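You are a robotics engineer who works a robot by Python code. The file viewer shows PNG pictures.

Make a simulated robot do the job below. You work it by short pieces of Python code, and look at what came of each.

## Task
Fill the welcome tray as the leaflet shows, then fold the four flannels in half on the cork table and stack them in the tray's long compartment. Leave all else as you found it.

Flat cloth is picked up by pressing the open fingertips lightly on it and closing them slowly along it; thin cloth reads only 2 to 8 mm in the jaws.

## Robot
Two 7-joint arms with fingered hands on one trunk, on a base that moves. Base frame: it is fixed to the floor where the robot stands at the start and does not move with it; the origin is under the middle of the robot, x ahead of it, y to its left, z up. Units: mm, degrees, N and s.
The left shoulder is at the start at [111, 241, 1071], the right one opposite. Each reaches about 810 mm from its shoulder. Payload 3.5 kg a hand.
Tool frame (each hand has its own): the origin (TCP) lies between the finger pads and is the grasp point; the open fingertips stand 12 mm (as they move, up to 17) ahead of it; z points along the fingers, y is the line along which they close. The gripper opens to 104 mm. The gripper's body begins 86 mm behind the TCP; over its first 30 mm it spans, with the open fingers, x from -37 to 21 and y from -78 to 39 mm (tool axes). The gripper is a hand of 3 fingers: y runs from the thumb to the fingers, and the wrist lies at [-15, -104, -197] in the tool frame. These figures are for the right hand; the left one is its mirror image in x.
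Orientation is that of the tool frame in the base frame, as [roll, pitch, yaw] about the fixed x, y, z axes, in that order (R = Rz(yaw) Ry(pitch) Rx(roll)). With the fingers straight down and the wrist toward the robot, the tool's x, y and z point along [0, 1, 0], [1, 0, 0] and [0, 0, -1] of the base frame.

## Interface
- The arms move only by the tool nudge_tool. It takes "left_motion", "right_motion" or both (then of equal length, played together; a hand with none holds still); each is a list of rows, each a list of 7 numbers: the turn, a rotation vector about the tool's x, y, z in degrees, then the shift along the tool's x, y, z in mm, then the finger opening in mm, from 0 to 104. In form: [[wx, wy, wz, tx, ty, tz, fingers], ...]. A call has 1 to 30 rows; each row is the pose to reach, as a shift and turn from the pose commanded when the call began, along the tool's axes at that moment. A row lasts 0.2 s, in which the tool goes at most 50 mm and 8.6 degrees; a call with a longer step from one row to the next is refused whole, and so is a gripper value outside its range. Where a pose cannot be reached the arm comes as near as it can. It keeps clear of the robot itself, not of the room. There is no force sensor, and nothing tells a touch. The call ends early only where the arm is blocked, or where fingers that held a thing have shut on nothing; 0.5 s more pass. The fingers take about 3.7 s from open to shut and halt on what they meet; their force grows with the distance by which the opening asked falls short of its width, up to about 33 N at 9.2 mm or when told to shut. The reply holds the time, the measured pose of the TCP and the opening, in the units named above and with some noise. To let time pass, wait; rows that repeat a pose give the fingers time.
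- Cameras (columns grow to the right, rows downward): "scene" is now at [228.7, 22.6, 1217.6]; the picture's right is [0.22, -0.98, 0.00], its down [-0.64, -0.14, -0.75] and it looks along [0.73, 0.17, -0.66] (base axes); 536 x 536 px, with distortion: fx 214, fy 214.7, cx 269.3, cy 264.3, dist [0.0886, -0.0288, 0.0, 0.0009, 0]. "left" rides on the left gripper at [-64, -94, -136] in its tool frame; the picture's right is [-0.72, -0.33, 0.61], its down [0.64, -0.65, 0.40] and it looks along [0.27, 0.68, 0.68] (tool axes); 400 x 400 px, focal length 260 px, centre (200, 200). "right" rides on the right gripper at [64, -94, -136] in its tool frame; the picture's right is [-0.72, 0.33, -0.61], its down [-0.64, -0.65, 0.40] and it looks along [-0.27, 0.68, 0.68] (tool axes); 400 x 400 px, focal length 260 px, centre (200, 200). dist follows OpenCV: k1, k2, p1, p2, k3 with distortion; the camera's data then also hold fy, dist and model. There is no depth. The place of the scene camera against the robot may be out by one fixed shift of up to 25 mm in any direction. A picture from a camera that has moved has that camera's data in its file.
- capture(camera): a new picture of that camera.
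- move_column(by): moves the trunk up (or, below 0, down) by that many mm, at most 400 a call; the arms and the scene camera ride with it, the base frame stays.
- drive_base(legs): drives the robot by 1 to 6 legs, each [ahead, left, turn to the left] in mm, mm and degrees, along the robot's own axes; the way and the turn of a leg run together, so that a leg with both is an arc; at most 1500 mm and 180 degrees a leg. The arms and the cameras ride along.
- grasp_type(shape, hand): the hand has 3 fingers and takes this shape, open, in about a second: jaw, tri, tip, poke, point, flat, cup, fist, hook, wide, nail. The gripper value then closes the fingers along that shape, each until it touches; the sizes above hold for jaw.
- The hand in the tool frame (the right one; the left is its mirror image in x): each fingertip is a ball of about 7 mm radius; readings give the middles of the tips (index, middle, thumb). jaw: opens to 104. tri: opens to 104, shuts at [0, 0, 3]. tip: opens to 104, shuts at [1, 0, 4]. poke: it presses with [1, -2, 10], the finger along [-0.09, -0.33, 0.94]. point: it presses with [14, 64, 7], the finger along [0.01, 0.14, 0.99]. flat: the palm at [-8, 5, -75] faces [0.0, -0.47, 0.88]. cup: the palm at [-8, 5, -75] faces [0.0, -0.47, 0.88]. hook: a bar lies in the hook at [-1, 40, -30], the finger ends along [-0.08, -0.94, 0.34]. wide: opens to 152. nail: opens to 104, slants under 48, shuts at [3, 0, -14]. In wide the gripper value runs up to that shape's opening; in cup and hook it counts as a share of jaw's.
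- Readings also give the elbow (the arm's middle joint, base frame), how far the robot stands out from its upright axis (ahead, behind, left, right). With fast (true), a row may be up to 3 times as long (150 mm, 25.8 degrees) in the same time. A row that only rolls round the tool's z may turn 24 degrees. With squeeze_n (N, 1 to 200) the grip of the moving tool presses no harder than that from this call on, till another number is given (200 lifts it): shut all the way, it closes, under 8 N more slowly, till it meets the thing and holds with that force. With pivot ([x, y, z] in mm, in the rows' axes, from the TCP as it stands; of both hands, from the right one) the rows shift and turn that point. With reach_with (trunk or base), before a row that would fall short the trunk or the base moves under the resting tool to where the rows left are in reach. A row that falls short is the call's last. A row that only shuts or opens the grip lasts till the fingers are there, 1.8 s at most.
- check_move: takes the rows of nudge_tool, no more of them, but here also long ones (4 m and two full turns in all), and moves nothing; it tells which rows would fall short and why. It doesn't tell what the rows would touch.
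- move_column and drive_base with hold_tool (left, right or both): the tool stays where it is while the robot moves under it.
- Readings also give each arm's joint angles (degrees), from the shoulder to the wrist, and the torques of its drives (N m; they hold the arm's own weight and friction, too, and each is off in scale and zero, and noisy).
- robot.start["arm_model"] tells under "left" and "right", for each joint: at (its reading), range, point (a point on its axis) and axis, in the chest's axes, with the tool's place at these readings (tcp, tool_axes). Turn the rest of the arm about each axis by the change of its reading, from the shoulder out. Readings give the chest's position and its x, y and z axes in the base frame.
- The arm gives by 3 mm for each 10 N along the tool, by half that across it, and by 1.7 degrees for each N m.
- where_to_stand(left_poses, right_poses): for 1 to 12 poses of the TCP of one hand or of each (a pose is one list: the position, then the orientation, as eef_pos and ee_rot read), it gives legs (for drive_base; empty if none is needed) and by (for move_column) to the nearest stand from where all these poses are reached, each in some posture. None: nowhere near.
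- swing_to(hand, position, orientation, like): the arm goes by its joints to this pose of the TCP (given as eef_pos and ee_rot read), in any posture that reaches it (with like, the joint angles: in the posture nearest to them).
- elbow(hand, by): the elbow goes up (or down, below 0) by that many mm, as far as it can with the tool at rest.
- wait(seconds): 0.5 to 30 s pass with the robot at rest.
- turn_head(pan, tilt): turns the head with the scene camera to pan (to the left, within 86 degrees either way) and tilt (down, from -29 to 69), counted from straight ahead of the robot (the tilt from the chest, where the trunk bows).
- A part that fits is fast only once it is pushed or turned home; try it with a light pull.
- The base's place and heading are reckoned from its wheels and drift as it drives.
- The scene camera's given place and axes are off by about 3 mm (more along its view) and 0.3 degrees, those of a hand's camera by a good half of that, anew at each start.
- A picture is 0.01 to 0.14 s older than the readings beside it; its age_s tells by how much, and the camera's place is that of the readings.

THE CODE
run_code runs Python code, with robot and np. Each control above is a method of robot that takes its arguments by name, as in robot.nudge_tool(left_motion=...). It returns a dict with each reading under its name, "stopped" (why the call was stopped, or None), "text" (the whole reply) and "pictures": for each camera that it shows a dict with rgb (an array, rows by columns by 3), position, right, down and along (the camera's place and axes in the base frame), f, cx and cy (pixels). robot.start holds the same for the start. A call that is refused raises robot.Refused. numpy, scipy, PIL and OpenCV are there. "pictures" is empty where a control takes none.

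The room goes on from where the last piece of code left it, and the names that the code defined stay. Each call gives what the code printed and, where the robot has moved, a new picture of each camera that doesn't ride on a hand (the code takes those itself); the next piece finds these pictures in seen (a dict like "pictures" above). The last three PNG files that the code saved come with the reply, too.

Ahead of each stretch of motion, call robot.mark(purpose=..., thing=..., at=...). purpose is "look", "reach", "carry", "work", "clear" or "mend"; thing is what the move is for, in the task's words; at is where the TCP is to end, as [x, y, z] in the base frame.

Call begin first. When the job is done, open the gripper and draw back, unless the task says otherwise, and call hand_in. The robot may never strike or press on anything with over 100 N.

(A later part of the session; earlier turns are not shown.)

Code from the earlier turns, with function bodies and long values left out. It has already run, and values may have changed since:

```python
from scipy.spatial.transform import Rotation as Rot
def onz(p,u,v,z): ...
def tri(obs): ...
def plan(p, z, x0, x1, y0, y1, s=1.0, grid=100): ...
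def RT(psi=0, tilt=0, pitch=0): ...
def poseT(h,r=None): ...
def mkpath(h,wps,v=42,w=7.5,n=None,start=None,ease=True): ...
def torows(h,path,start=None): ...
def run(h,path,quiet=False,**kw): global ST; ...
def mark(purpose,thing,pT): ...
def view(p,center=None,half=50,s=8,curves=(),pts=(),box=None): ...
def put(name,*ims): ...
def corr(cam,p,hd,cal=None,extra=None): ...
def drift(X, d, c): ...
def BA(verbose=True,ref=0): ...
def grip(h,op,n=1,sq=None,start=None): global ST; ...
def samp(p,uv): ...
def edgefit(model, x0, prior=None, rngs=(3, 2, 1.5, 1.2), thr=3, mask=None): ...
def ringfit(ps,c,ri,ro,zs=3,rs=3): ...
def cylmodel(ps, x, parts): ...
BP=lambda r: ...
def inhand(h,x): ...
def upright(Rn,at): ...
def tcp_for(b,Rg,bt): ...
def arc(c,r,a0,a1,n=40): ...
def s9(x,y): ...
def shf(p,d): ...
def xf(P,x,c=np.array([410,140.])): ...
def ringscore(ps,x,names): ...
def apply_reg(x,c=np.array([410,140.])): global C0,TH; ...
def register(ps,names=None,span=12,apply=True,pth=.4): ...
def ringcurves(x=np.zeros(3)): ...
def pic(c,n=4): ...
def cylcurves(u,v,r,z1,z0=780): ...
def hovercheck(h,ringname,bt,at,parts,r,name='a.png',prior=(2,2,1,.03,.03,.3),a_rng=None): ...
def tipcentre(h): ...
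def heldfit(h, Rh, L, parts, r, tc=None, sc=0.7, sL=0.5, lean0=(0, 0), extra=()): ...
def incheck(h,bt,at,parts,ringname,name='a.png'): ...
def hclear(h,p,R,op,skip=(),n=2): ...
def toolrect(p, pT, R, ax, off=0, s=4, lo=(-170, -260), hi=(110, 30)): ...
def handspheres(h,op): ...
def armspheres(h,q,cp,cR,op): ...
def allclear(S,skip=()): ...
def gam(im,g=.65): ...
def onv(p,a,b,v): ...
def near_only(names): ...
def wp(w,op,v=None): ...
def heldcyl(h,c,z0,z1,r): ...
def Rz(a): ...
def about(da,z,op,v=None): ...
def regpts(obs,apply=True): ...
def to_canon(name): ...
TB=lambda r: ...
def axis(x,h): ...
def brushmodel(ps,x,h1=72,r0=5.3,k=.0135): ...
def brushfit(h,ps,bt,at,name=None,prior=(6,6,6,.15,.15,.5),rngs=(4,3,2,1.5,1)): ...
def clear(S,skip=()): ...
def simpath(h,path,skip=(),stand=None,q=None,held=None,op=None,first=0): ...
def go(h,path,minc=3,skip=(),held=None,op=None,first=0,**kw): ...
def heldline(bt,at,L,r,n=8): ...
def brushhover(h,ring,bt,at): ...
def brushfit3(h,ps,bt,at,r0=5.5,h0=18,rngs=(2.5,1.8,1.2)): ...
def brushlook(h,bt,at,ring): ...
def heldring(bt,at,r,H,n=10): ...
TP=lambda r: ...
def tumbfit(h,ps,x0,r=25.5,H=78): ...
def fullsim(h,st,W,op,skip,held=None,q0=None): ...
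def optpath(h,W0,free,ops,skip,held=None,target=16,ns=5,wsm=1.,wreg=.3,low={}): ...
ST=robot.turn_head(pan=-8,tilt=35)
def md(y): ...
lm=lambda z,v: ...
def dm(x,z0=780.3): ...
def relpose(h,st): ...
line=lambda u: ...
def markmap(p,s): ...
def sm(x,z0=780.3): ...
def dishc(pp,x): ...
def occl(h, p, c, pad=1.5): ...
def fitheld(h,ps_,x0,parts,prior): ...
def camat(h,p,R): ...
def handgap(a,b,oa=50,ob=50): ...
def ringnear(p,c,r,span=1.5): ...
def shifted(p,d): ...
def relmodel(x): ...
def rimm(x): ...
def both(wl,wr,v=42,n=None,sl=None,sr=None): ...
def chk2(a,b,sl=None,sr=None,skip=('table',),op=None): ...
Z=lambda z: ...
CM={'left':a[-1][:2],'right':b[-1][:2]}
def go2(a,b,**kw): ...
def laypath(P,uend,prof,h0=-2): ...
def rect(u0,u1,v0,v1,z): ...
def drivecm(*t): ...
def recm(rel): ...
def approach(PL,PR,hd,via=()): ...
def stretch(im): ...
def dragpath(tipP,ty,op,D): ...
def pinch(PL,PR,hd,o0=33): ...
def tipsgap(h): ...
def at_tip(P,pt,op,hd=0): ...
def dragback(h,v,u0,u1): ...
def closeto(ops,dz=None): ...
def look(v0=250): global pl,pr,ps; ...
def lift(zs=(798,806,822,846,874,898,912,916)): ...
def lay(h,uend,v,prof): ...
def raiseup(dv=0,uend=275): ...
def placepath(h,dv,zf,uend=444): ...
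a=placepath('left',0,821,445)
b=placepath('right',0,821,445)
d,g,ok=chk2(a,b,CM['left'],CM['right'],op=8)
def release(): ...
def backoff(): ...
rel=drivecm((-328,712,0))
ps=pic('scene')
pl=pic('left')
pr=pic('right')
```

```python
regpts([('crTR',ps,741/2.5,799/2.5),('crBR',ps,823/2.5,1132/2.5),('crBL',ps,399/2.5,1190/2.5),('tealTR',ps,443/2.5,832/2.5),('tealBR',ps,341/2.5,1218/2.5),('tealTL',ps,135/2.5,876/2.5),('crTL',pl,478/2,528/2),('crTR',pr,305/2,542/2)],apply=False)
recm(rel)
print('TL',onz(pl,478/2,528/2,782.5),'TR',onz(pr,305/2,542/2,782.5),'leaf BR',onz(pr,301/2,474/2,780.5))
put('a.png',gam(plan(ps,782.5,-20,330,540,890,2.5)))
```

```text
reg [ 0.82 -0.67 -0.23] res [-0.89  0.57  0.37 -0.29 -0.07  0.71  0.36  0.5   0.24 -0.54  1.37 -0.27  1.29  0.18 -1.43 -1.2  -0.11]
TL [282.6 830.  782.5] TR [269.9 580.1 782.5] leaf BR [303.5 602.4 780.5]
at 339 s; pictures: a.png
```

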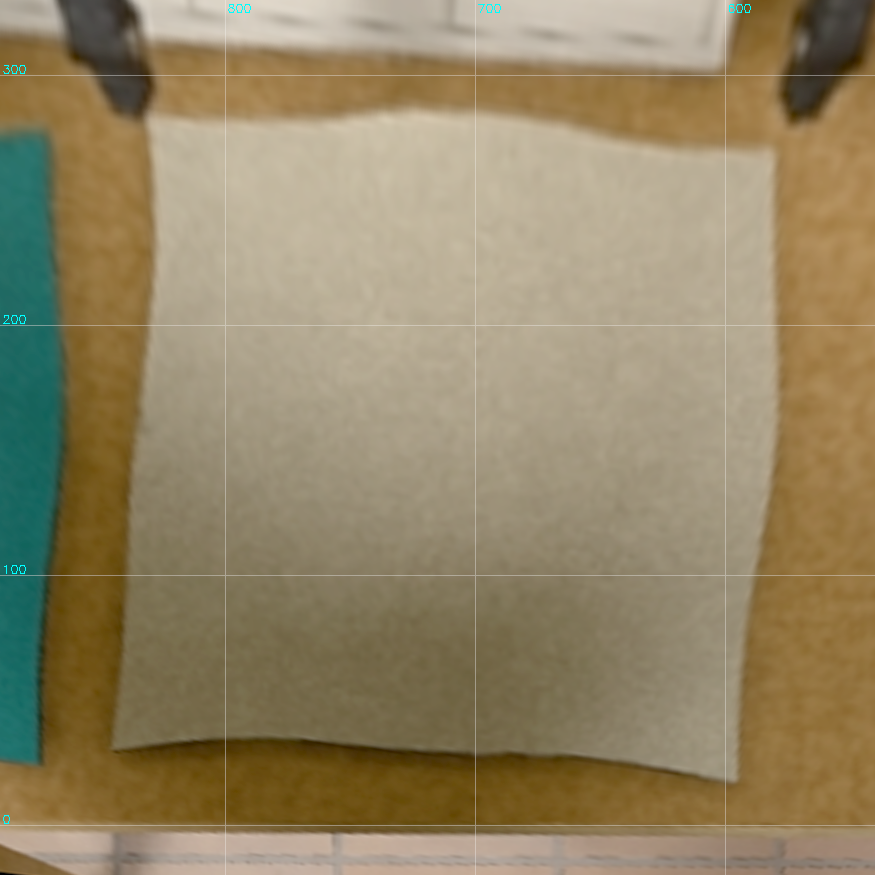

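```python
def takecloth(PL,PR,hd):
    RpL=RT(hd-1.5,0,1.2);RpR=RT(hd+2,0,1.5)
    a,b=both([(PL+[22,0,848],RpL,62),(PL+Z(803),RpL,62,30)],[(PR+[22,0,848],RpR,62),(PR+Z(803),RpR,62,30)],sl=CM['left'],sr=CM['right'])
    a+=[(PL+Z(z),RpL,62) for z in (797,792.9)];b+=[(PR+Z(z),RpR,62) for z in (797,792.9)]
    d,g,ok=chk2(a,b,CM['left'],CM['right']);assert ok and d>10
    go2(a,b)
    e=[poseT(h)[0][2]-792.9 for h in ('left','right')];print(e,ST['left_fingertips'],ST['right_fingertips'])
    return all(1.5<x<2.9 for x in e)
PL=np.array([157.5,807,0]);PR=np.array([145.5,609,0])
mark('reach','cream flannel',PR+Z(793))
if takecloth(PL,PR,-3):
    closeto(list(np.arange(58,29,-4.))+[25,20,15,10,0,0])
look(540)
```

```text
sim left rows 8 ikerr 0.1 margin 14 q [ 94.  37. -98. 129.  36. -85.  93.] [('leaflet', 93, (0, 11)), ('plate', 99, (7, 11)), ('strut', 164, (0, 13)), ('wfront', 236, (0, 0))]
 sim right rows 8 ikerr 0.1 margin 13 q [  98.   34. -103.  131.   37.  -89.  102.] [('wfront', 82, (0, 9)), ('wleft', 82, (0, 9)), ('leaflet', 90, (0, 11)), ('plate', 111, (7, 2))]
 gap 31 every row is in reach
t 341.2 left stopped None T [156.6 808.7 794.9] open 61.8 q [88.7, 38.0, -92.3, 129.2, 34.8, -87.2, 88.4] chest [-234.7  709.5 1080.5] ('err', array([-0.9,  1.7,  2. ]), np.float64(0.51))
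t 341.2 right stopped None T [145.  609.3 794.8] open 61.6 q [96.4, 34.5, -101.3, 130.7, 36.4, -89.5, 101.7] chest [-234.7  709.5 1080.5] ('err', array([-0.5,  0.3,  1.9]), np.float64(0.37))
[np.float64(2.0), np.float64(1.8999999999999773)] [[-5.7, 38.2, 4.2], [10.4, 38.0, 4.5], [0.0, -39.3, 3.2]] [[7.6, 37.6, 4.2], [-11.8, 38.7, 4.1], [-1.0, -38.4, 3.5]]
t 346.7 left stopped None T [156.2 808.8 794.5] open 8.2 q [88.7, 38.0, -92.3, 129.3, 34.8, -87.1, 88.5] chest [-234.9  709.7 1080.4] ('err', array([-1.3,  1.8,  1.6]), np.float64(0.53))
t 346.7 right stopped None T [144.6 610.4 795.4] open 9.9 q [96.4, 34.5, -101.2, 130.9, 36.3, -89.5, 101.9] chest [-234.9  709.7 1080.4] ('err', array([-0.9,  1.4,  2.5]), np.float64(0.53))
[[-4.5, 9.8, 3.6], [10.2, 8.9, 1.6], [-0.9, -5.8, 1.5]] [[4.0, 9.8, 3.3], [-11.9, 11.4, 3.1], [-0.4, -8.3, 1.3]] [16.1 18.4] [18.7 22.9]
box (100, 100, 400, 400) s 2.66
box (0, 100, 300, 400) s 2.66
at 347 s; pictures: scene, a.png, b.png
```

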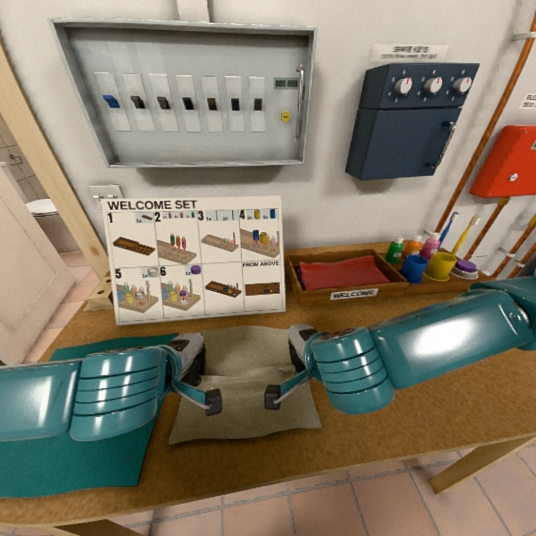

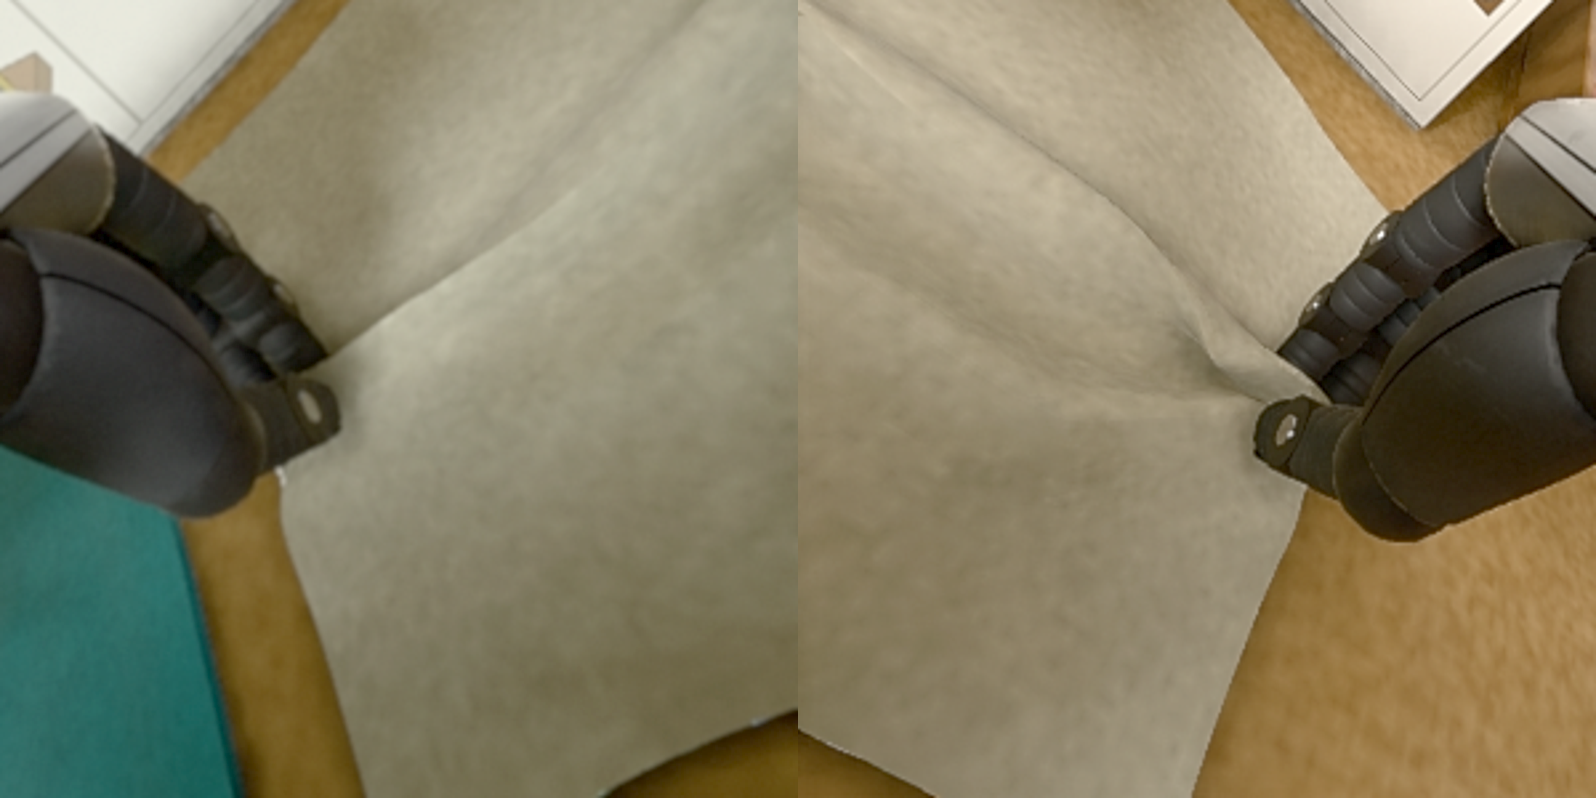

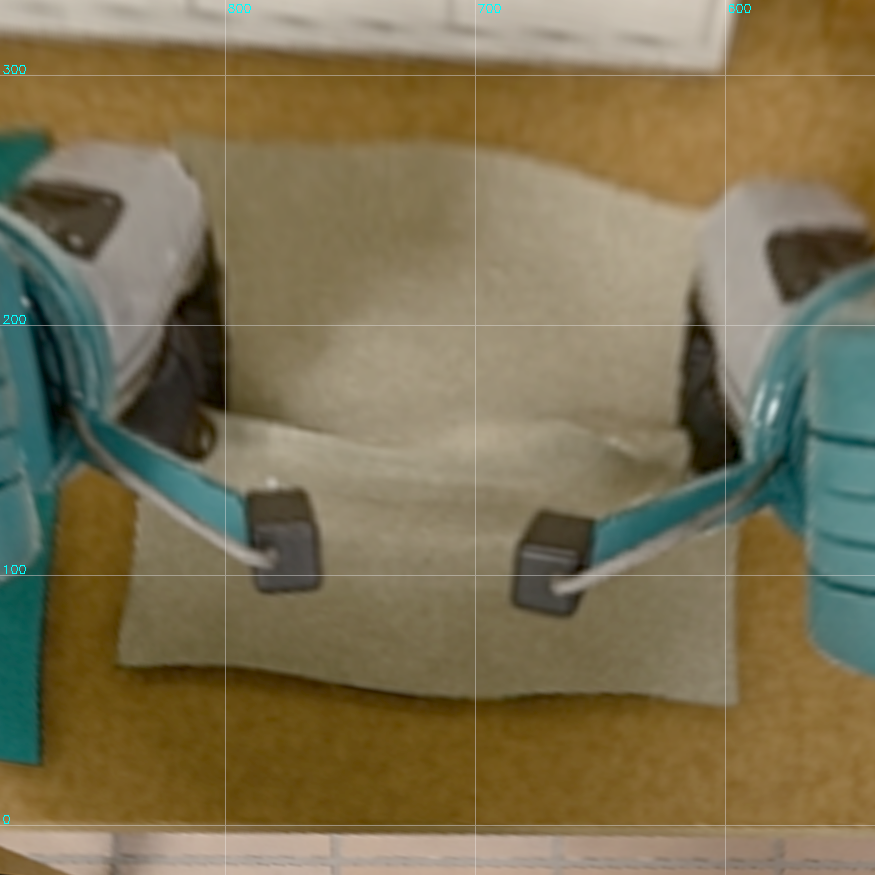

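```python
mark('work','cream flannel',[266,609,801])
lift((798,806,822,846,874,900,916,921))
pl=pic('left');pr=pic('right');ps=pic('scene')
put('a.png',gam(view(pl,box=(0,0,400,400),s=2)),gam(view(pr,box=(0,0,400,400),s=2)))
put('b.png',gam(view(ps,box=(130,270,390,480),s=4)))
```

```text
sim left rows 8 ikerr 0.1 margin 12 q [117.  38. -94. 131.  62. -87.  91.] [('plate', 118, (0, 13)), ('leaflet', 123, (0, 13)), ('strut', 233, (7, 13)), ('wfront', 254, (0, 4))]
 sim right rows 8 ikerr 0.2 margin 11 q [121.  35. -98. 133.  63. -88. 100.] [('leaflet', 128, (0, 13)), ('wfront', 129, (0, 13)), ('wleft', 129, (0, 13)), ('plate', 130, (0, 4))]
 gap 35 every row is in reach
t 348.7 left stopped None T [157.2 808.5 922.3] open 2.5 q [103.4, 37.4, -79.0, 131.3, 57.8, -96.4, 84.6] chest [-233.9  709.6 1079.1] ('err', array([-0.3,  1.5,  1.3]), np.float64(0.54))
t 348.7 right stopped None T [144.4 608.8 921.2] open 2.9 q [111.1, 35.4, -87.2, 133.4, 60.1, -96.5, 96.6] chest [-233.9  709.6 1079.1] ('err', array([-1.1, -0.2,  0.2]), np.float64(0.48))
[14.8 16.8] [16.3 21.2]
box (0, 0, 400, 400) s 2
box (0, 0, 400, 400) s 2
box (130, 270, 390, 480) s 4
at 350 s; pictures: scene, a.png, b.png
```

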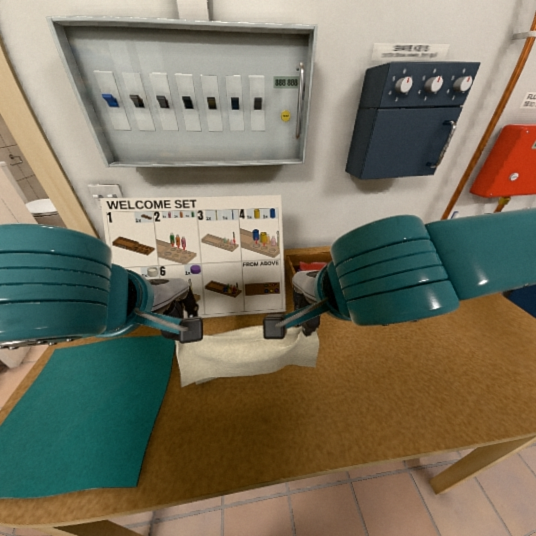

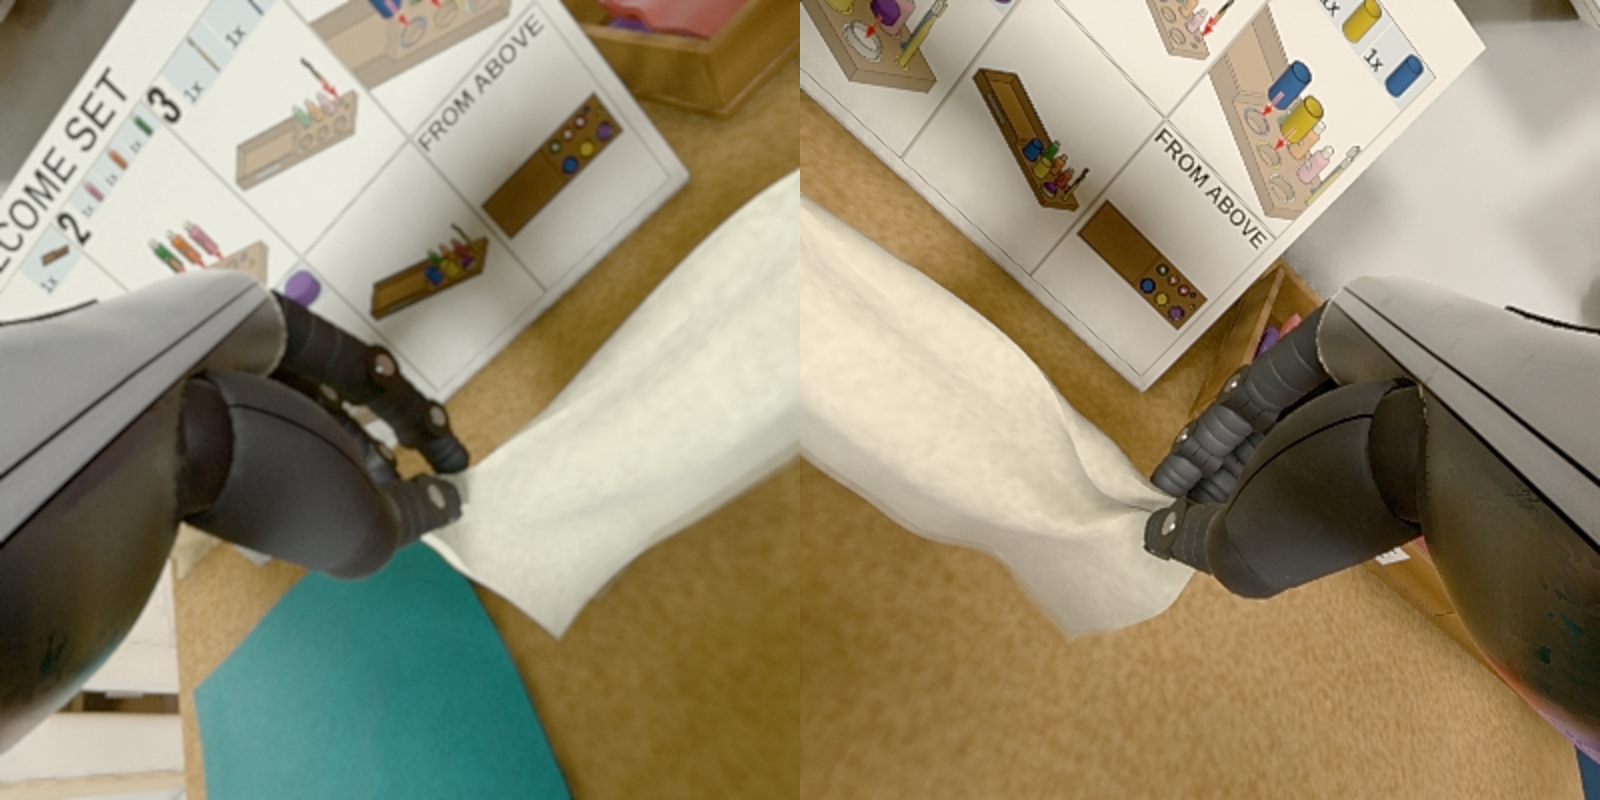

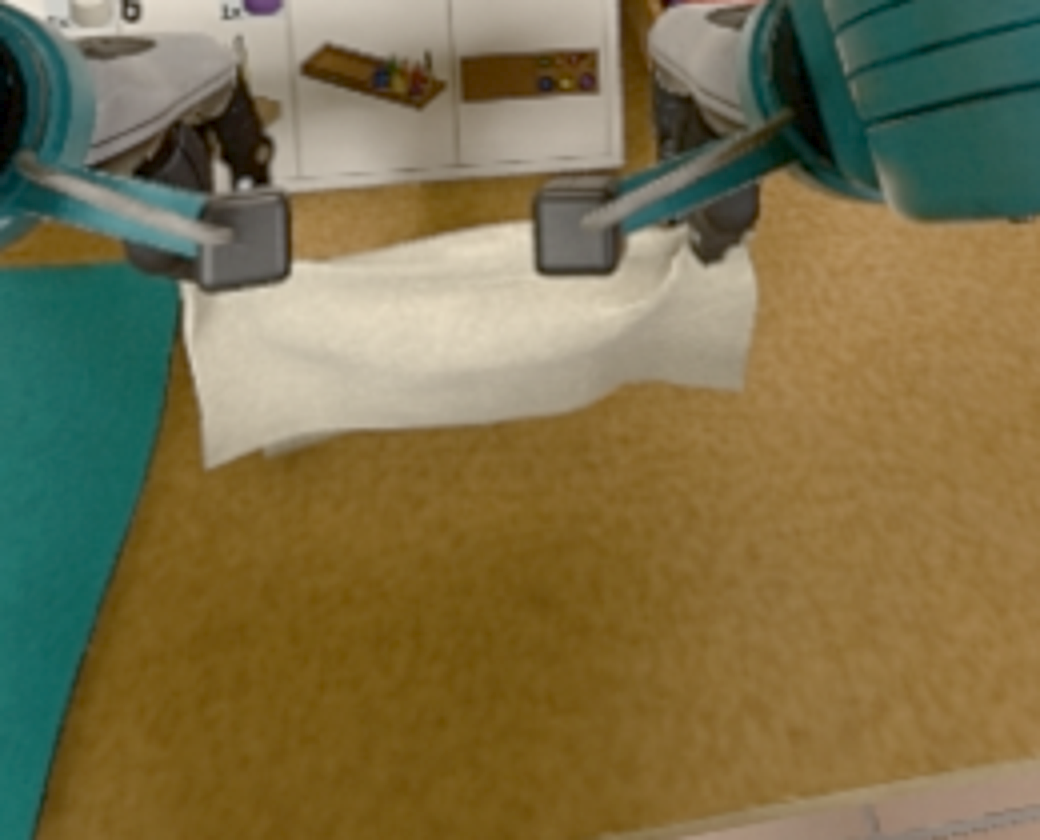

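```python
print(tri([(ps,206/4+130,470/4+270),(pl,558/2,638/2)]),tri([(ps,743/4+130,390/4+270),(pr,270/2,640/2)]),[onz(ps,268/4+130,457/4+270,z) for z in (783,795)])
prof=[(-3,912,1.2),(-2,901,1.2),(16,892,1.2),(42,872,3),(68,847,6),(92,823,10),(110,807,13),(117,801,14)]
a=lay('left',276,CM['left'][0][1]+1,prof);b=lay('right',268,CM['right'][0][1]-1,prof)
d,g,ok=chk2(a,b,CM['left'],CM['right'],op=8);assert ok and d>3
go2(a,b);print(tipsgap('left'),tipsgap('right'))
pl=pic('left');pr=pic('right');ps=pic('scene')
put('a.png',gam(view(pl,box=(0,0,400,400),s=2)),gam(view(pr,box=(0,0,400,400),s=2)))
put('b.png',plan(ps,785,80,330,540,890,2.5))
```

```text
(array([130.5, 827.4, 816. ]), [0.1, 0.1]) (array([120.3, 587.1, 829.6]), [0.8, 0.8]) [array([149.1, 809.5, 783. ]), array([142.7, 806.5, 795. ])]
 sim left rows 8 ikerr 0.1 margin 12 q [ 92.  34. -96. 111.  24. -75.  88.] [('plate', 20, (7, 9)), ('leaflet', 24, (7, 0)), ('strut', 155, (7, 4)), ('wfront', 226, (7, 4))]
 sim right rows 8 ikerr 0.2 margin 10 q [ 94.  33. -99. 112.  24. -77.  92.] [('leaflet', 25, (7, 9)), ('plate', 27, (7, 0)), ('wfront', 27, (7, 13)), ('wleft', 27, (7, 13))]
 gap 34 every row is in reach
t 352.7 left stopped None T [275.  808.9 802.7] open 2.5 q [88.4, 34.3, -91.2, 110.8, 23.3, -75.6, 84.3] chest [-235.   709.5 1080.1] ('err', array([-1. ,  0.9,  1.7]), np.float64(0.67))
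t 352.7 right stopped None T [266.6 607.8 802.3] open 2.4 q [96.5, 32.2, -101.5, 111.9, 25.4, -76.2, 94.1] chest [-235.   709.5 1080.1] ('err', array([-1.4, -0.2,  1.3]), np.float64(0.22))
[15.2 16.8] [16.5 21.2]
box (0, 0, 400, 400) s 2
box (0, 0, 400, 400) s 2
at 353 s; pictures: scene, a.png, b.png
```

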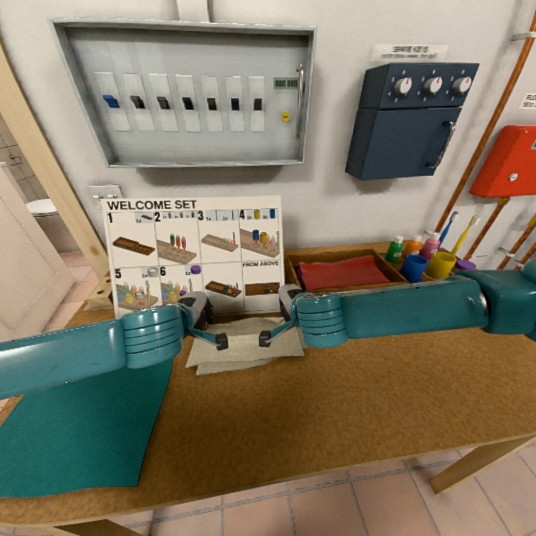

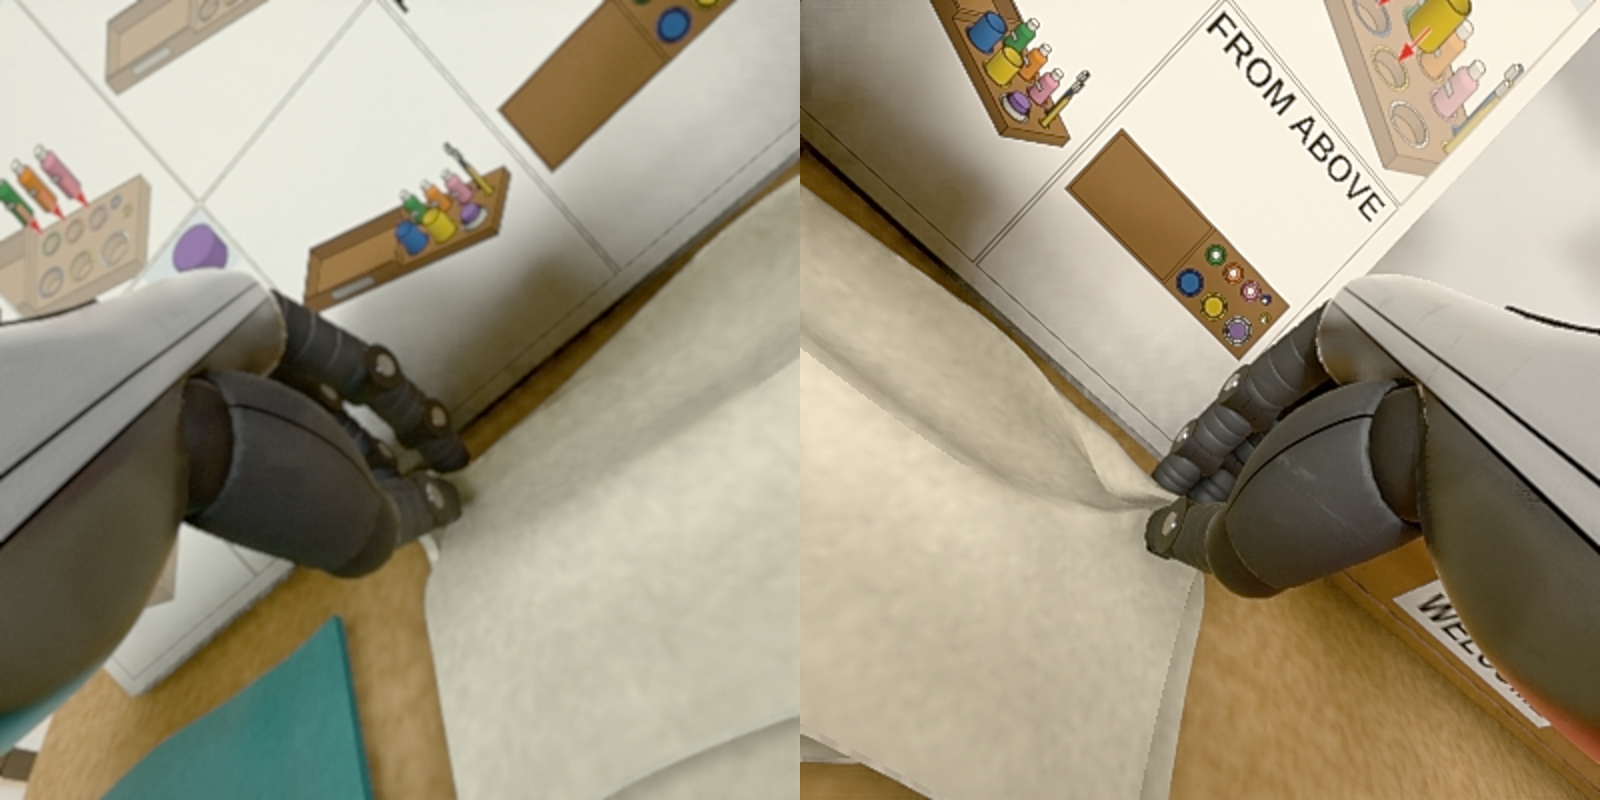

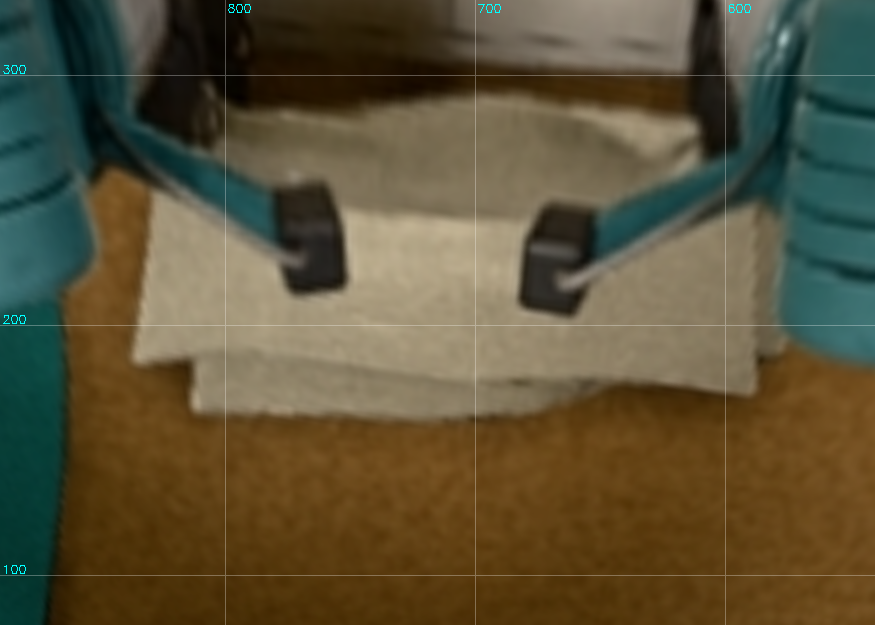

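```python
mark('mend','cream flannel',[252,807,802])
p,R=CM['left']
a=[(p+[-du,-du*.04,1],RT(-2+du*.25,0,14),0) for du in (3,8,14,20,24)]
run('left',a,start=CM['left']);CM['left']=a[-1][:2];print(tipsgap('left'))
pl=pic('left');pr=pic('right');ps=pic('scene')
put('a.png',view(pl,box=(0,0,400,400),s=2),view(pr,box=(0,0,400,400),s=2))
put('b.png',plan(ps,785,80,330,540,890,2.5))
```

```text
t 354.2 left stopped None T [251.3 808.5 803.3] open 2.5 q [87.7, 32.6, -91.7, 115.3, 21.6, -85.7, 91.2] chest [-234.6  709.5 1079.8] ('err', array([-0.7,  1.5,  1.3]), np.float64(0.44))
[15.2 17.4]
box (0, 0, 400, 400) s 2
box (0, 0, 400, 400) s 2
at 354 s; pictures: scene, a.png, b.png
```

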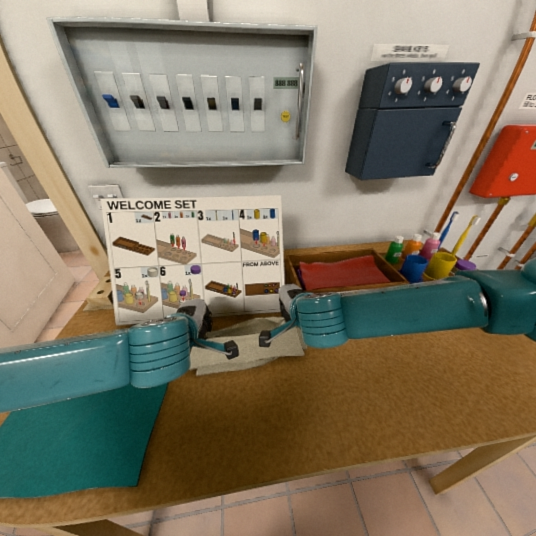

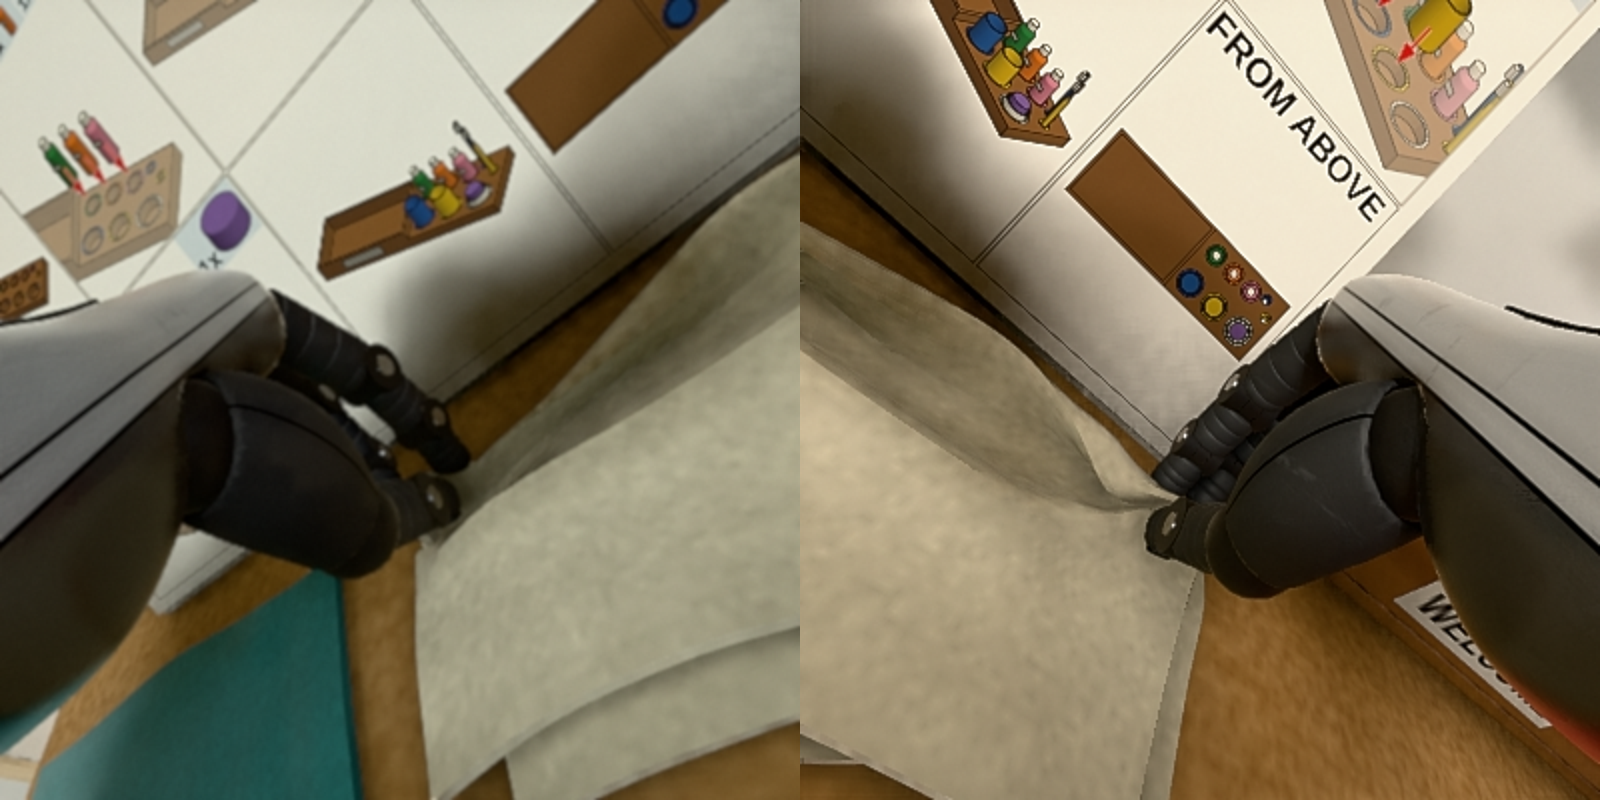

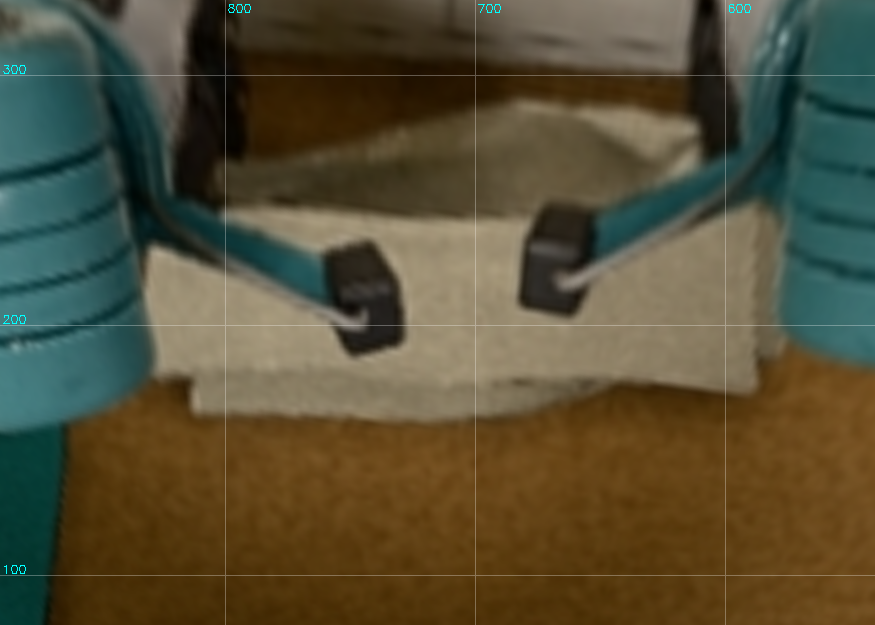

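```python
p,R=CM['left']
a=[(p+[1,0,0],RT(4,0,14),14),(p+[4,0,5],RT(4,0,14),24),(p+[8,0,11],RT(3,0,12),34),(p+[11,-2,14],RT(2,0,10),42),(p+[12,-3,15],RT(2,0,8),44)]
simpath('left',a,skip=('table',))
run('left',a,start=CM['left']);CM['left']=a[-1][:2];print(ST['left_fingertips'])
pl=pic('left');pr=pic('right');ps=pic('scene')
put('a.png',gam(view(pl,box=(130,130,400,400),s=3)),view(pr,box=(0,0,400,400),s=2))
put('b.png',plan(ps,785,80,330,540,890,2.5))
```

```text
sim left rows 5 ikerr 0.1 margin 29 q [ 91.  32. -88. 110.  32. -83.  84.] [('leaflet', 27, (4, 0)), ('plate', 29, (4, 0)), ('strut', 148, (4, 4)), ('wfront', 225, (4, 4))]
t 355.6 left stopped None T [263.7 805.  818.4] open 39.0 q [90.6, 31.9, -88.1, 110.3, 32.5, -82.4, 83.7] chest [-234.6  709.7 1079.8] ('err', array([-0.3,  1. ,  1.4]), np.float64(0.51))
[[-6.1, 27.9, 3.9], [10.3, 27.2, 5.0], [0.2, -28.9, 2.7]]
box (130, 130, 400, 400) s 3
box (0, 0, 400, 400) s 2
at 356 s; pictures: scene, a.png, b.png
```

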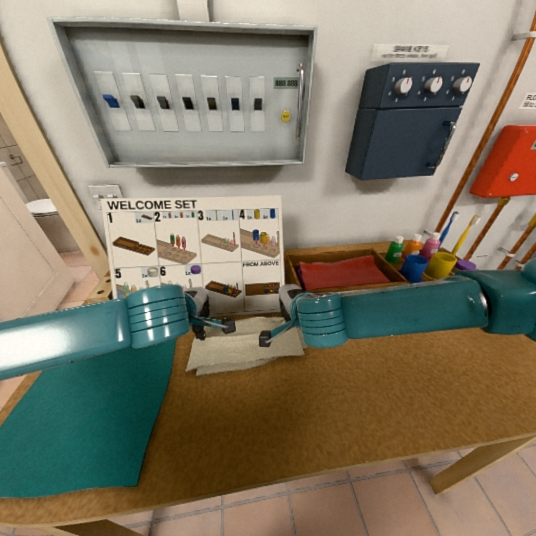

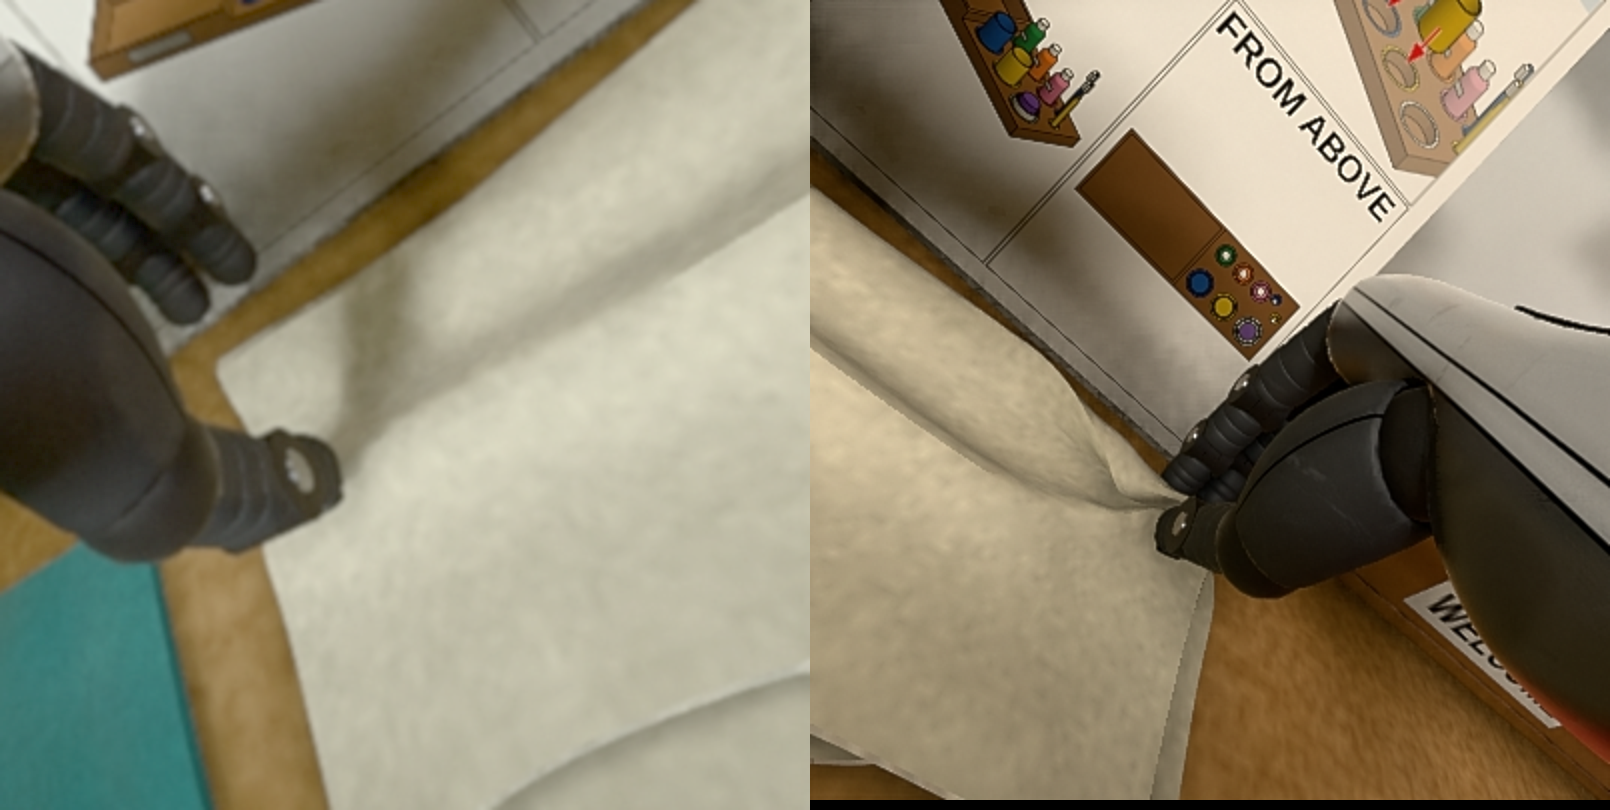

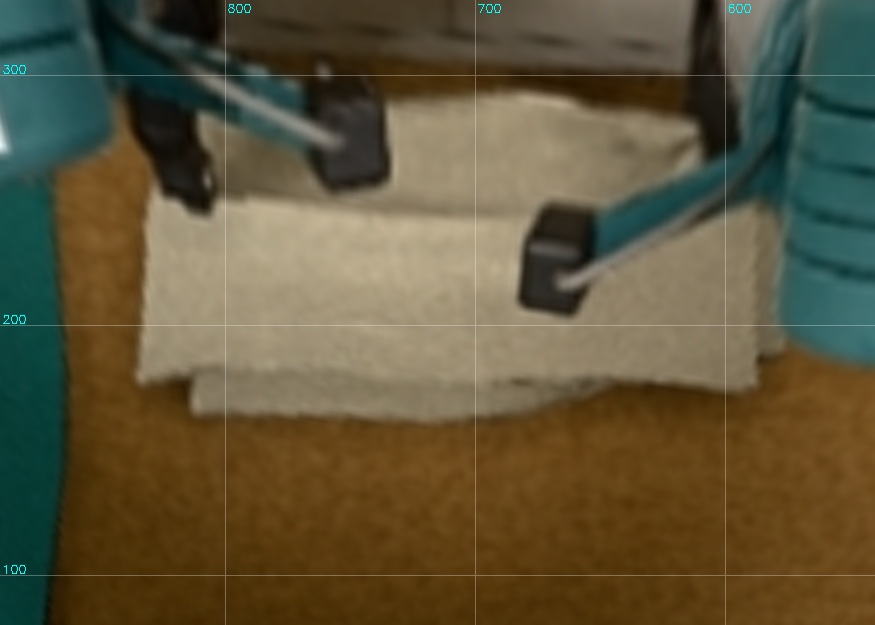

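```python
def at_thumb(P,pt,op,hd=0):
    R=RT(hd,0,pt);return (np.array(P,float)-R@[0,-(op/2+7),2.8],R,op)
a=mkpath('left',[at_thumb([205,822,812],16,44)+(22,),at_thumb([193,826,797],18,44)+(12,)],start=CM['left'])
a+=[at_thumb([193-du,826-du*.33,z],18,44) for du,z in ((0,791),(0,788.2),(5,788.2),(13,788.2),(22,788.2),(30,788.2),(35,788.2))]
simpath('left',a,skip=('table',));print(min(handgap(x,CM['right']) for x in a))
t=robot.check_move(left_motion=torows('left',a,CM['left']))['text'];assert 'every row is in reach' in t,t
run('left',a,start=CM['left']);CM['left']=a[-1][:2];print(ST['left_fingertips'])
pl=pic('left');pr=pic('right');ps=pic('scene')
put('a.png',view(pl,box=(0,0,400,400),s=2),view(pr,box=(0,0,400,400),s=2))
put('b.png',plan(ps,785,80,330,540,890,2.5),plan(pl,785,80,330,690,890,2.5))
```

```text
sim left rows 12 ikerr 0.2 margin 13 q [ 77.  37. -89. 131.   8. -94.  90.] [('plate', 40, (0, 0)), ('leaflet', 40, (0, 0)), ('strut', 160, (0, 4)), ('tbstand', 233, (0, 13))]
34.64062110528002
t 358.5 left stopped None T [185.  816.9 802.4] open 42.6 q [84.5, 38.0, -96.2, 131.9, 10.9, -92.8, 95.3] chest [-234.1  709.7 1078.8] ('err', array([0.3, 2.4, 2.6]), np.float64(0.54))
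[[-6.1, 29.9, 3.7], [10.9, 28.8, 3.6], [0.1, -28.2, 3.2]]
box (0, 0, 400, 400) s 2
box (0, 0, 400, 400) s 2
at 358 s; pictures: scene, a.png, b.png
```

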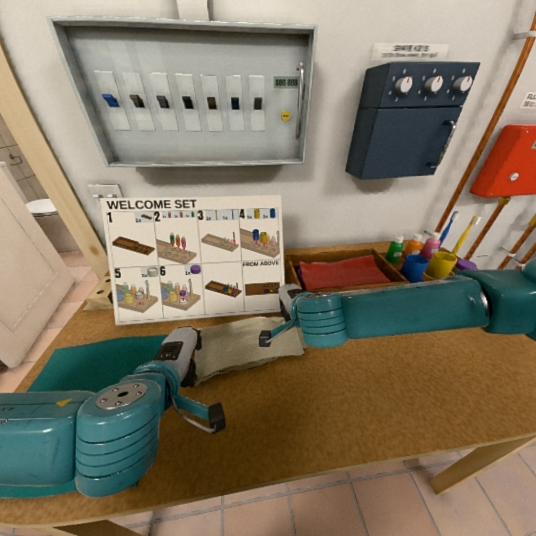

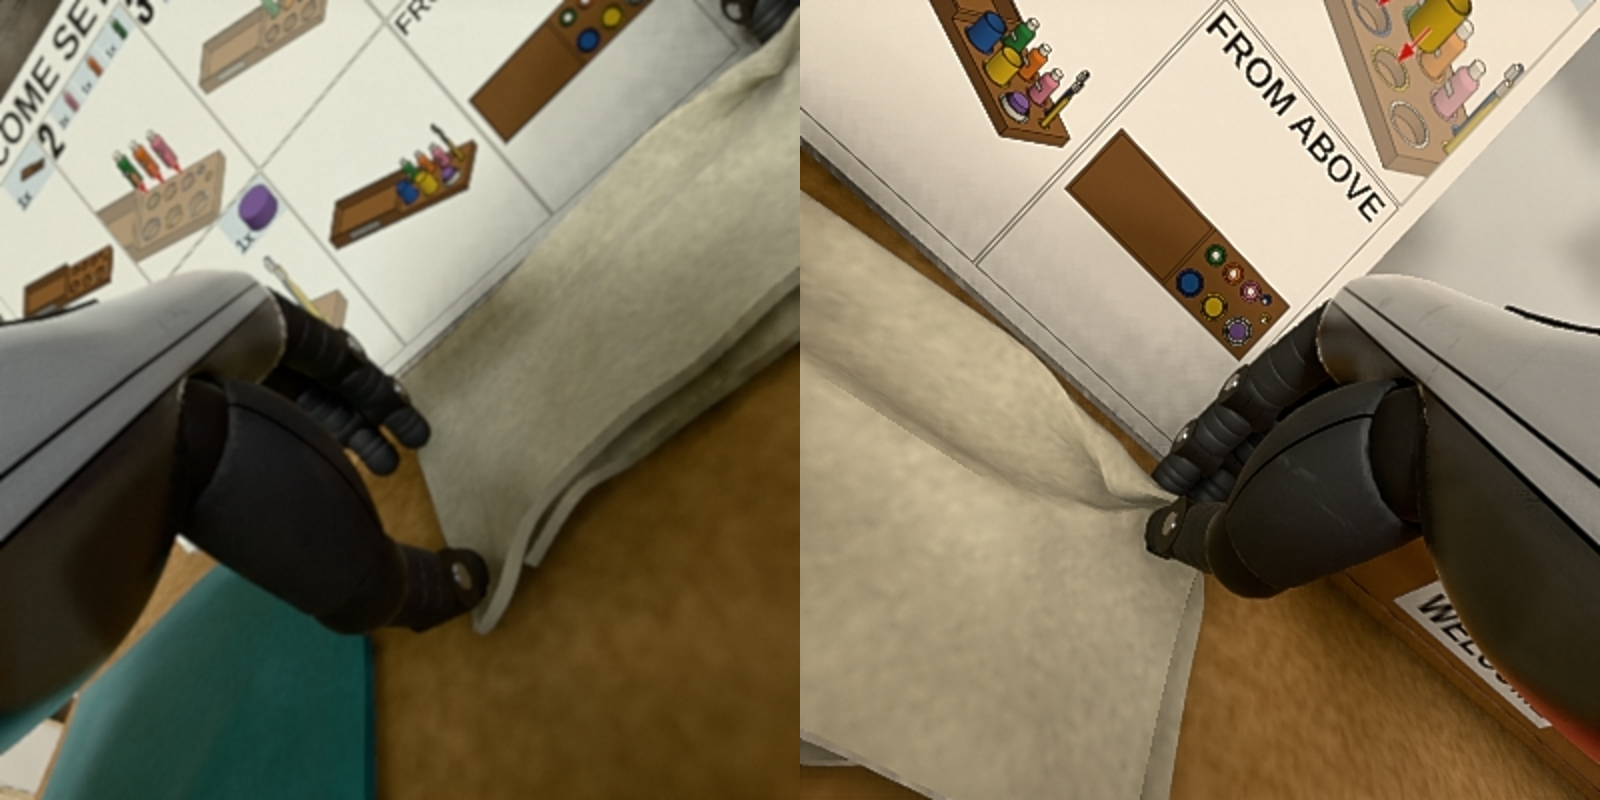

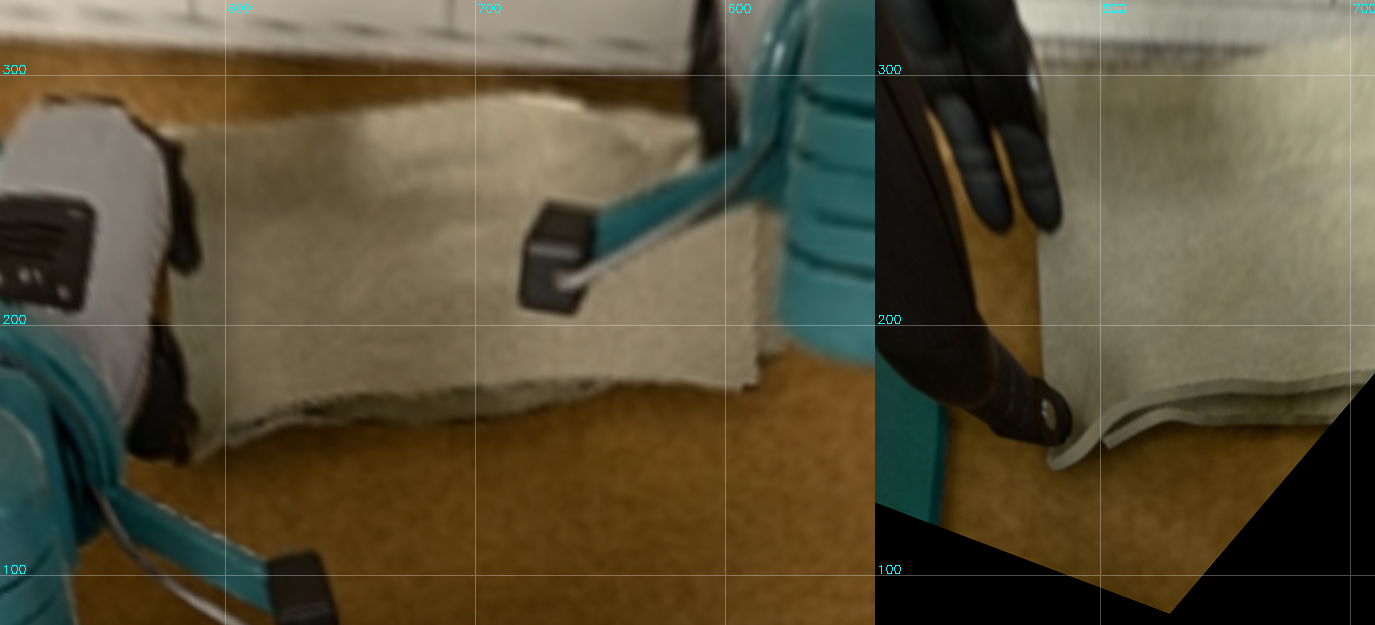

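```python
Rq=RT(3,0,-2);p,R=CM['left']
a=mkpath('left',[(p+[1,0,16],RT(0,0,15),44,10),(np.array([236,799,824.]),RT(2,0,2),42,24),(np.array([249,796,806.]),Rq,41,12)],start=CM['left'])
a+=[(np.array([249,796,z]),Rq,41) for z in (798,793.5)]
print([(np.array([[0,27,4.2],[0,-27,3]])@Rq.T+a[-1][0])])
simpath('left',a,skip=('table',));print(min(handgap(x,CM['right']) for x in a))
t=robot.check_move(left_motion=torows('left',a,CM['left']))['text'];assert 'every row is in reach' in t,t
run('left',a,start=CM['left']);CM['left']=a[-1][:2];print(ST['left_fingertips'])
pl=pic('left');ps=pic('scene')
put('a.png',gam(view(pl,box=(130,130,400,400),s=3)),plan(ps,785,80,330,540,890,2.5))
```

```text
[array([[275.8, 797.4, 788.4],
       [221.9, 794.6, 791.4]])]
 sim left rows 10 ikerr 0.2 margin 12 q [ 94.  29. -92. 105.  44. -80.  84.] [('plate', 21, (9, 2)), ('leaflet', 25, (9, 2)), ('strut', 162, (6, 8)), ('wfront', 218, (8, 4))]
21.120167877605212
t 361.0 left stopped None T [248.5 797.4 796.2] open 40.8 q [88.9, 29.2, -85.8, 105.0, 41.6, -83.3, 80.0] chest [-234.9  709.6 1080.4] ('err', array([-0.5,  1.4,  2.7]), np.float64(0.6))
[[-5.7, 27.8, 3.7], [10.5, 27.3, 3.8], [0.1, -28.2, 3.2]]
box (130, 130, 400, 400) s 3
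at 361 s; pictures: scene, a.png
```

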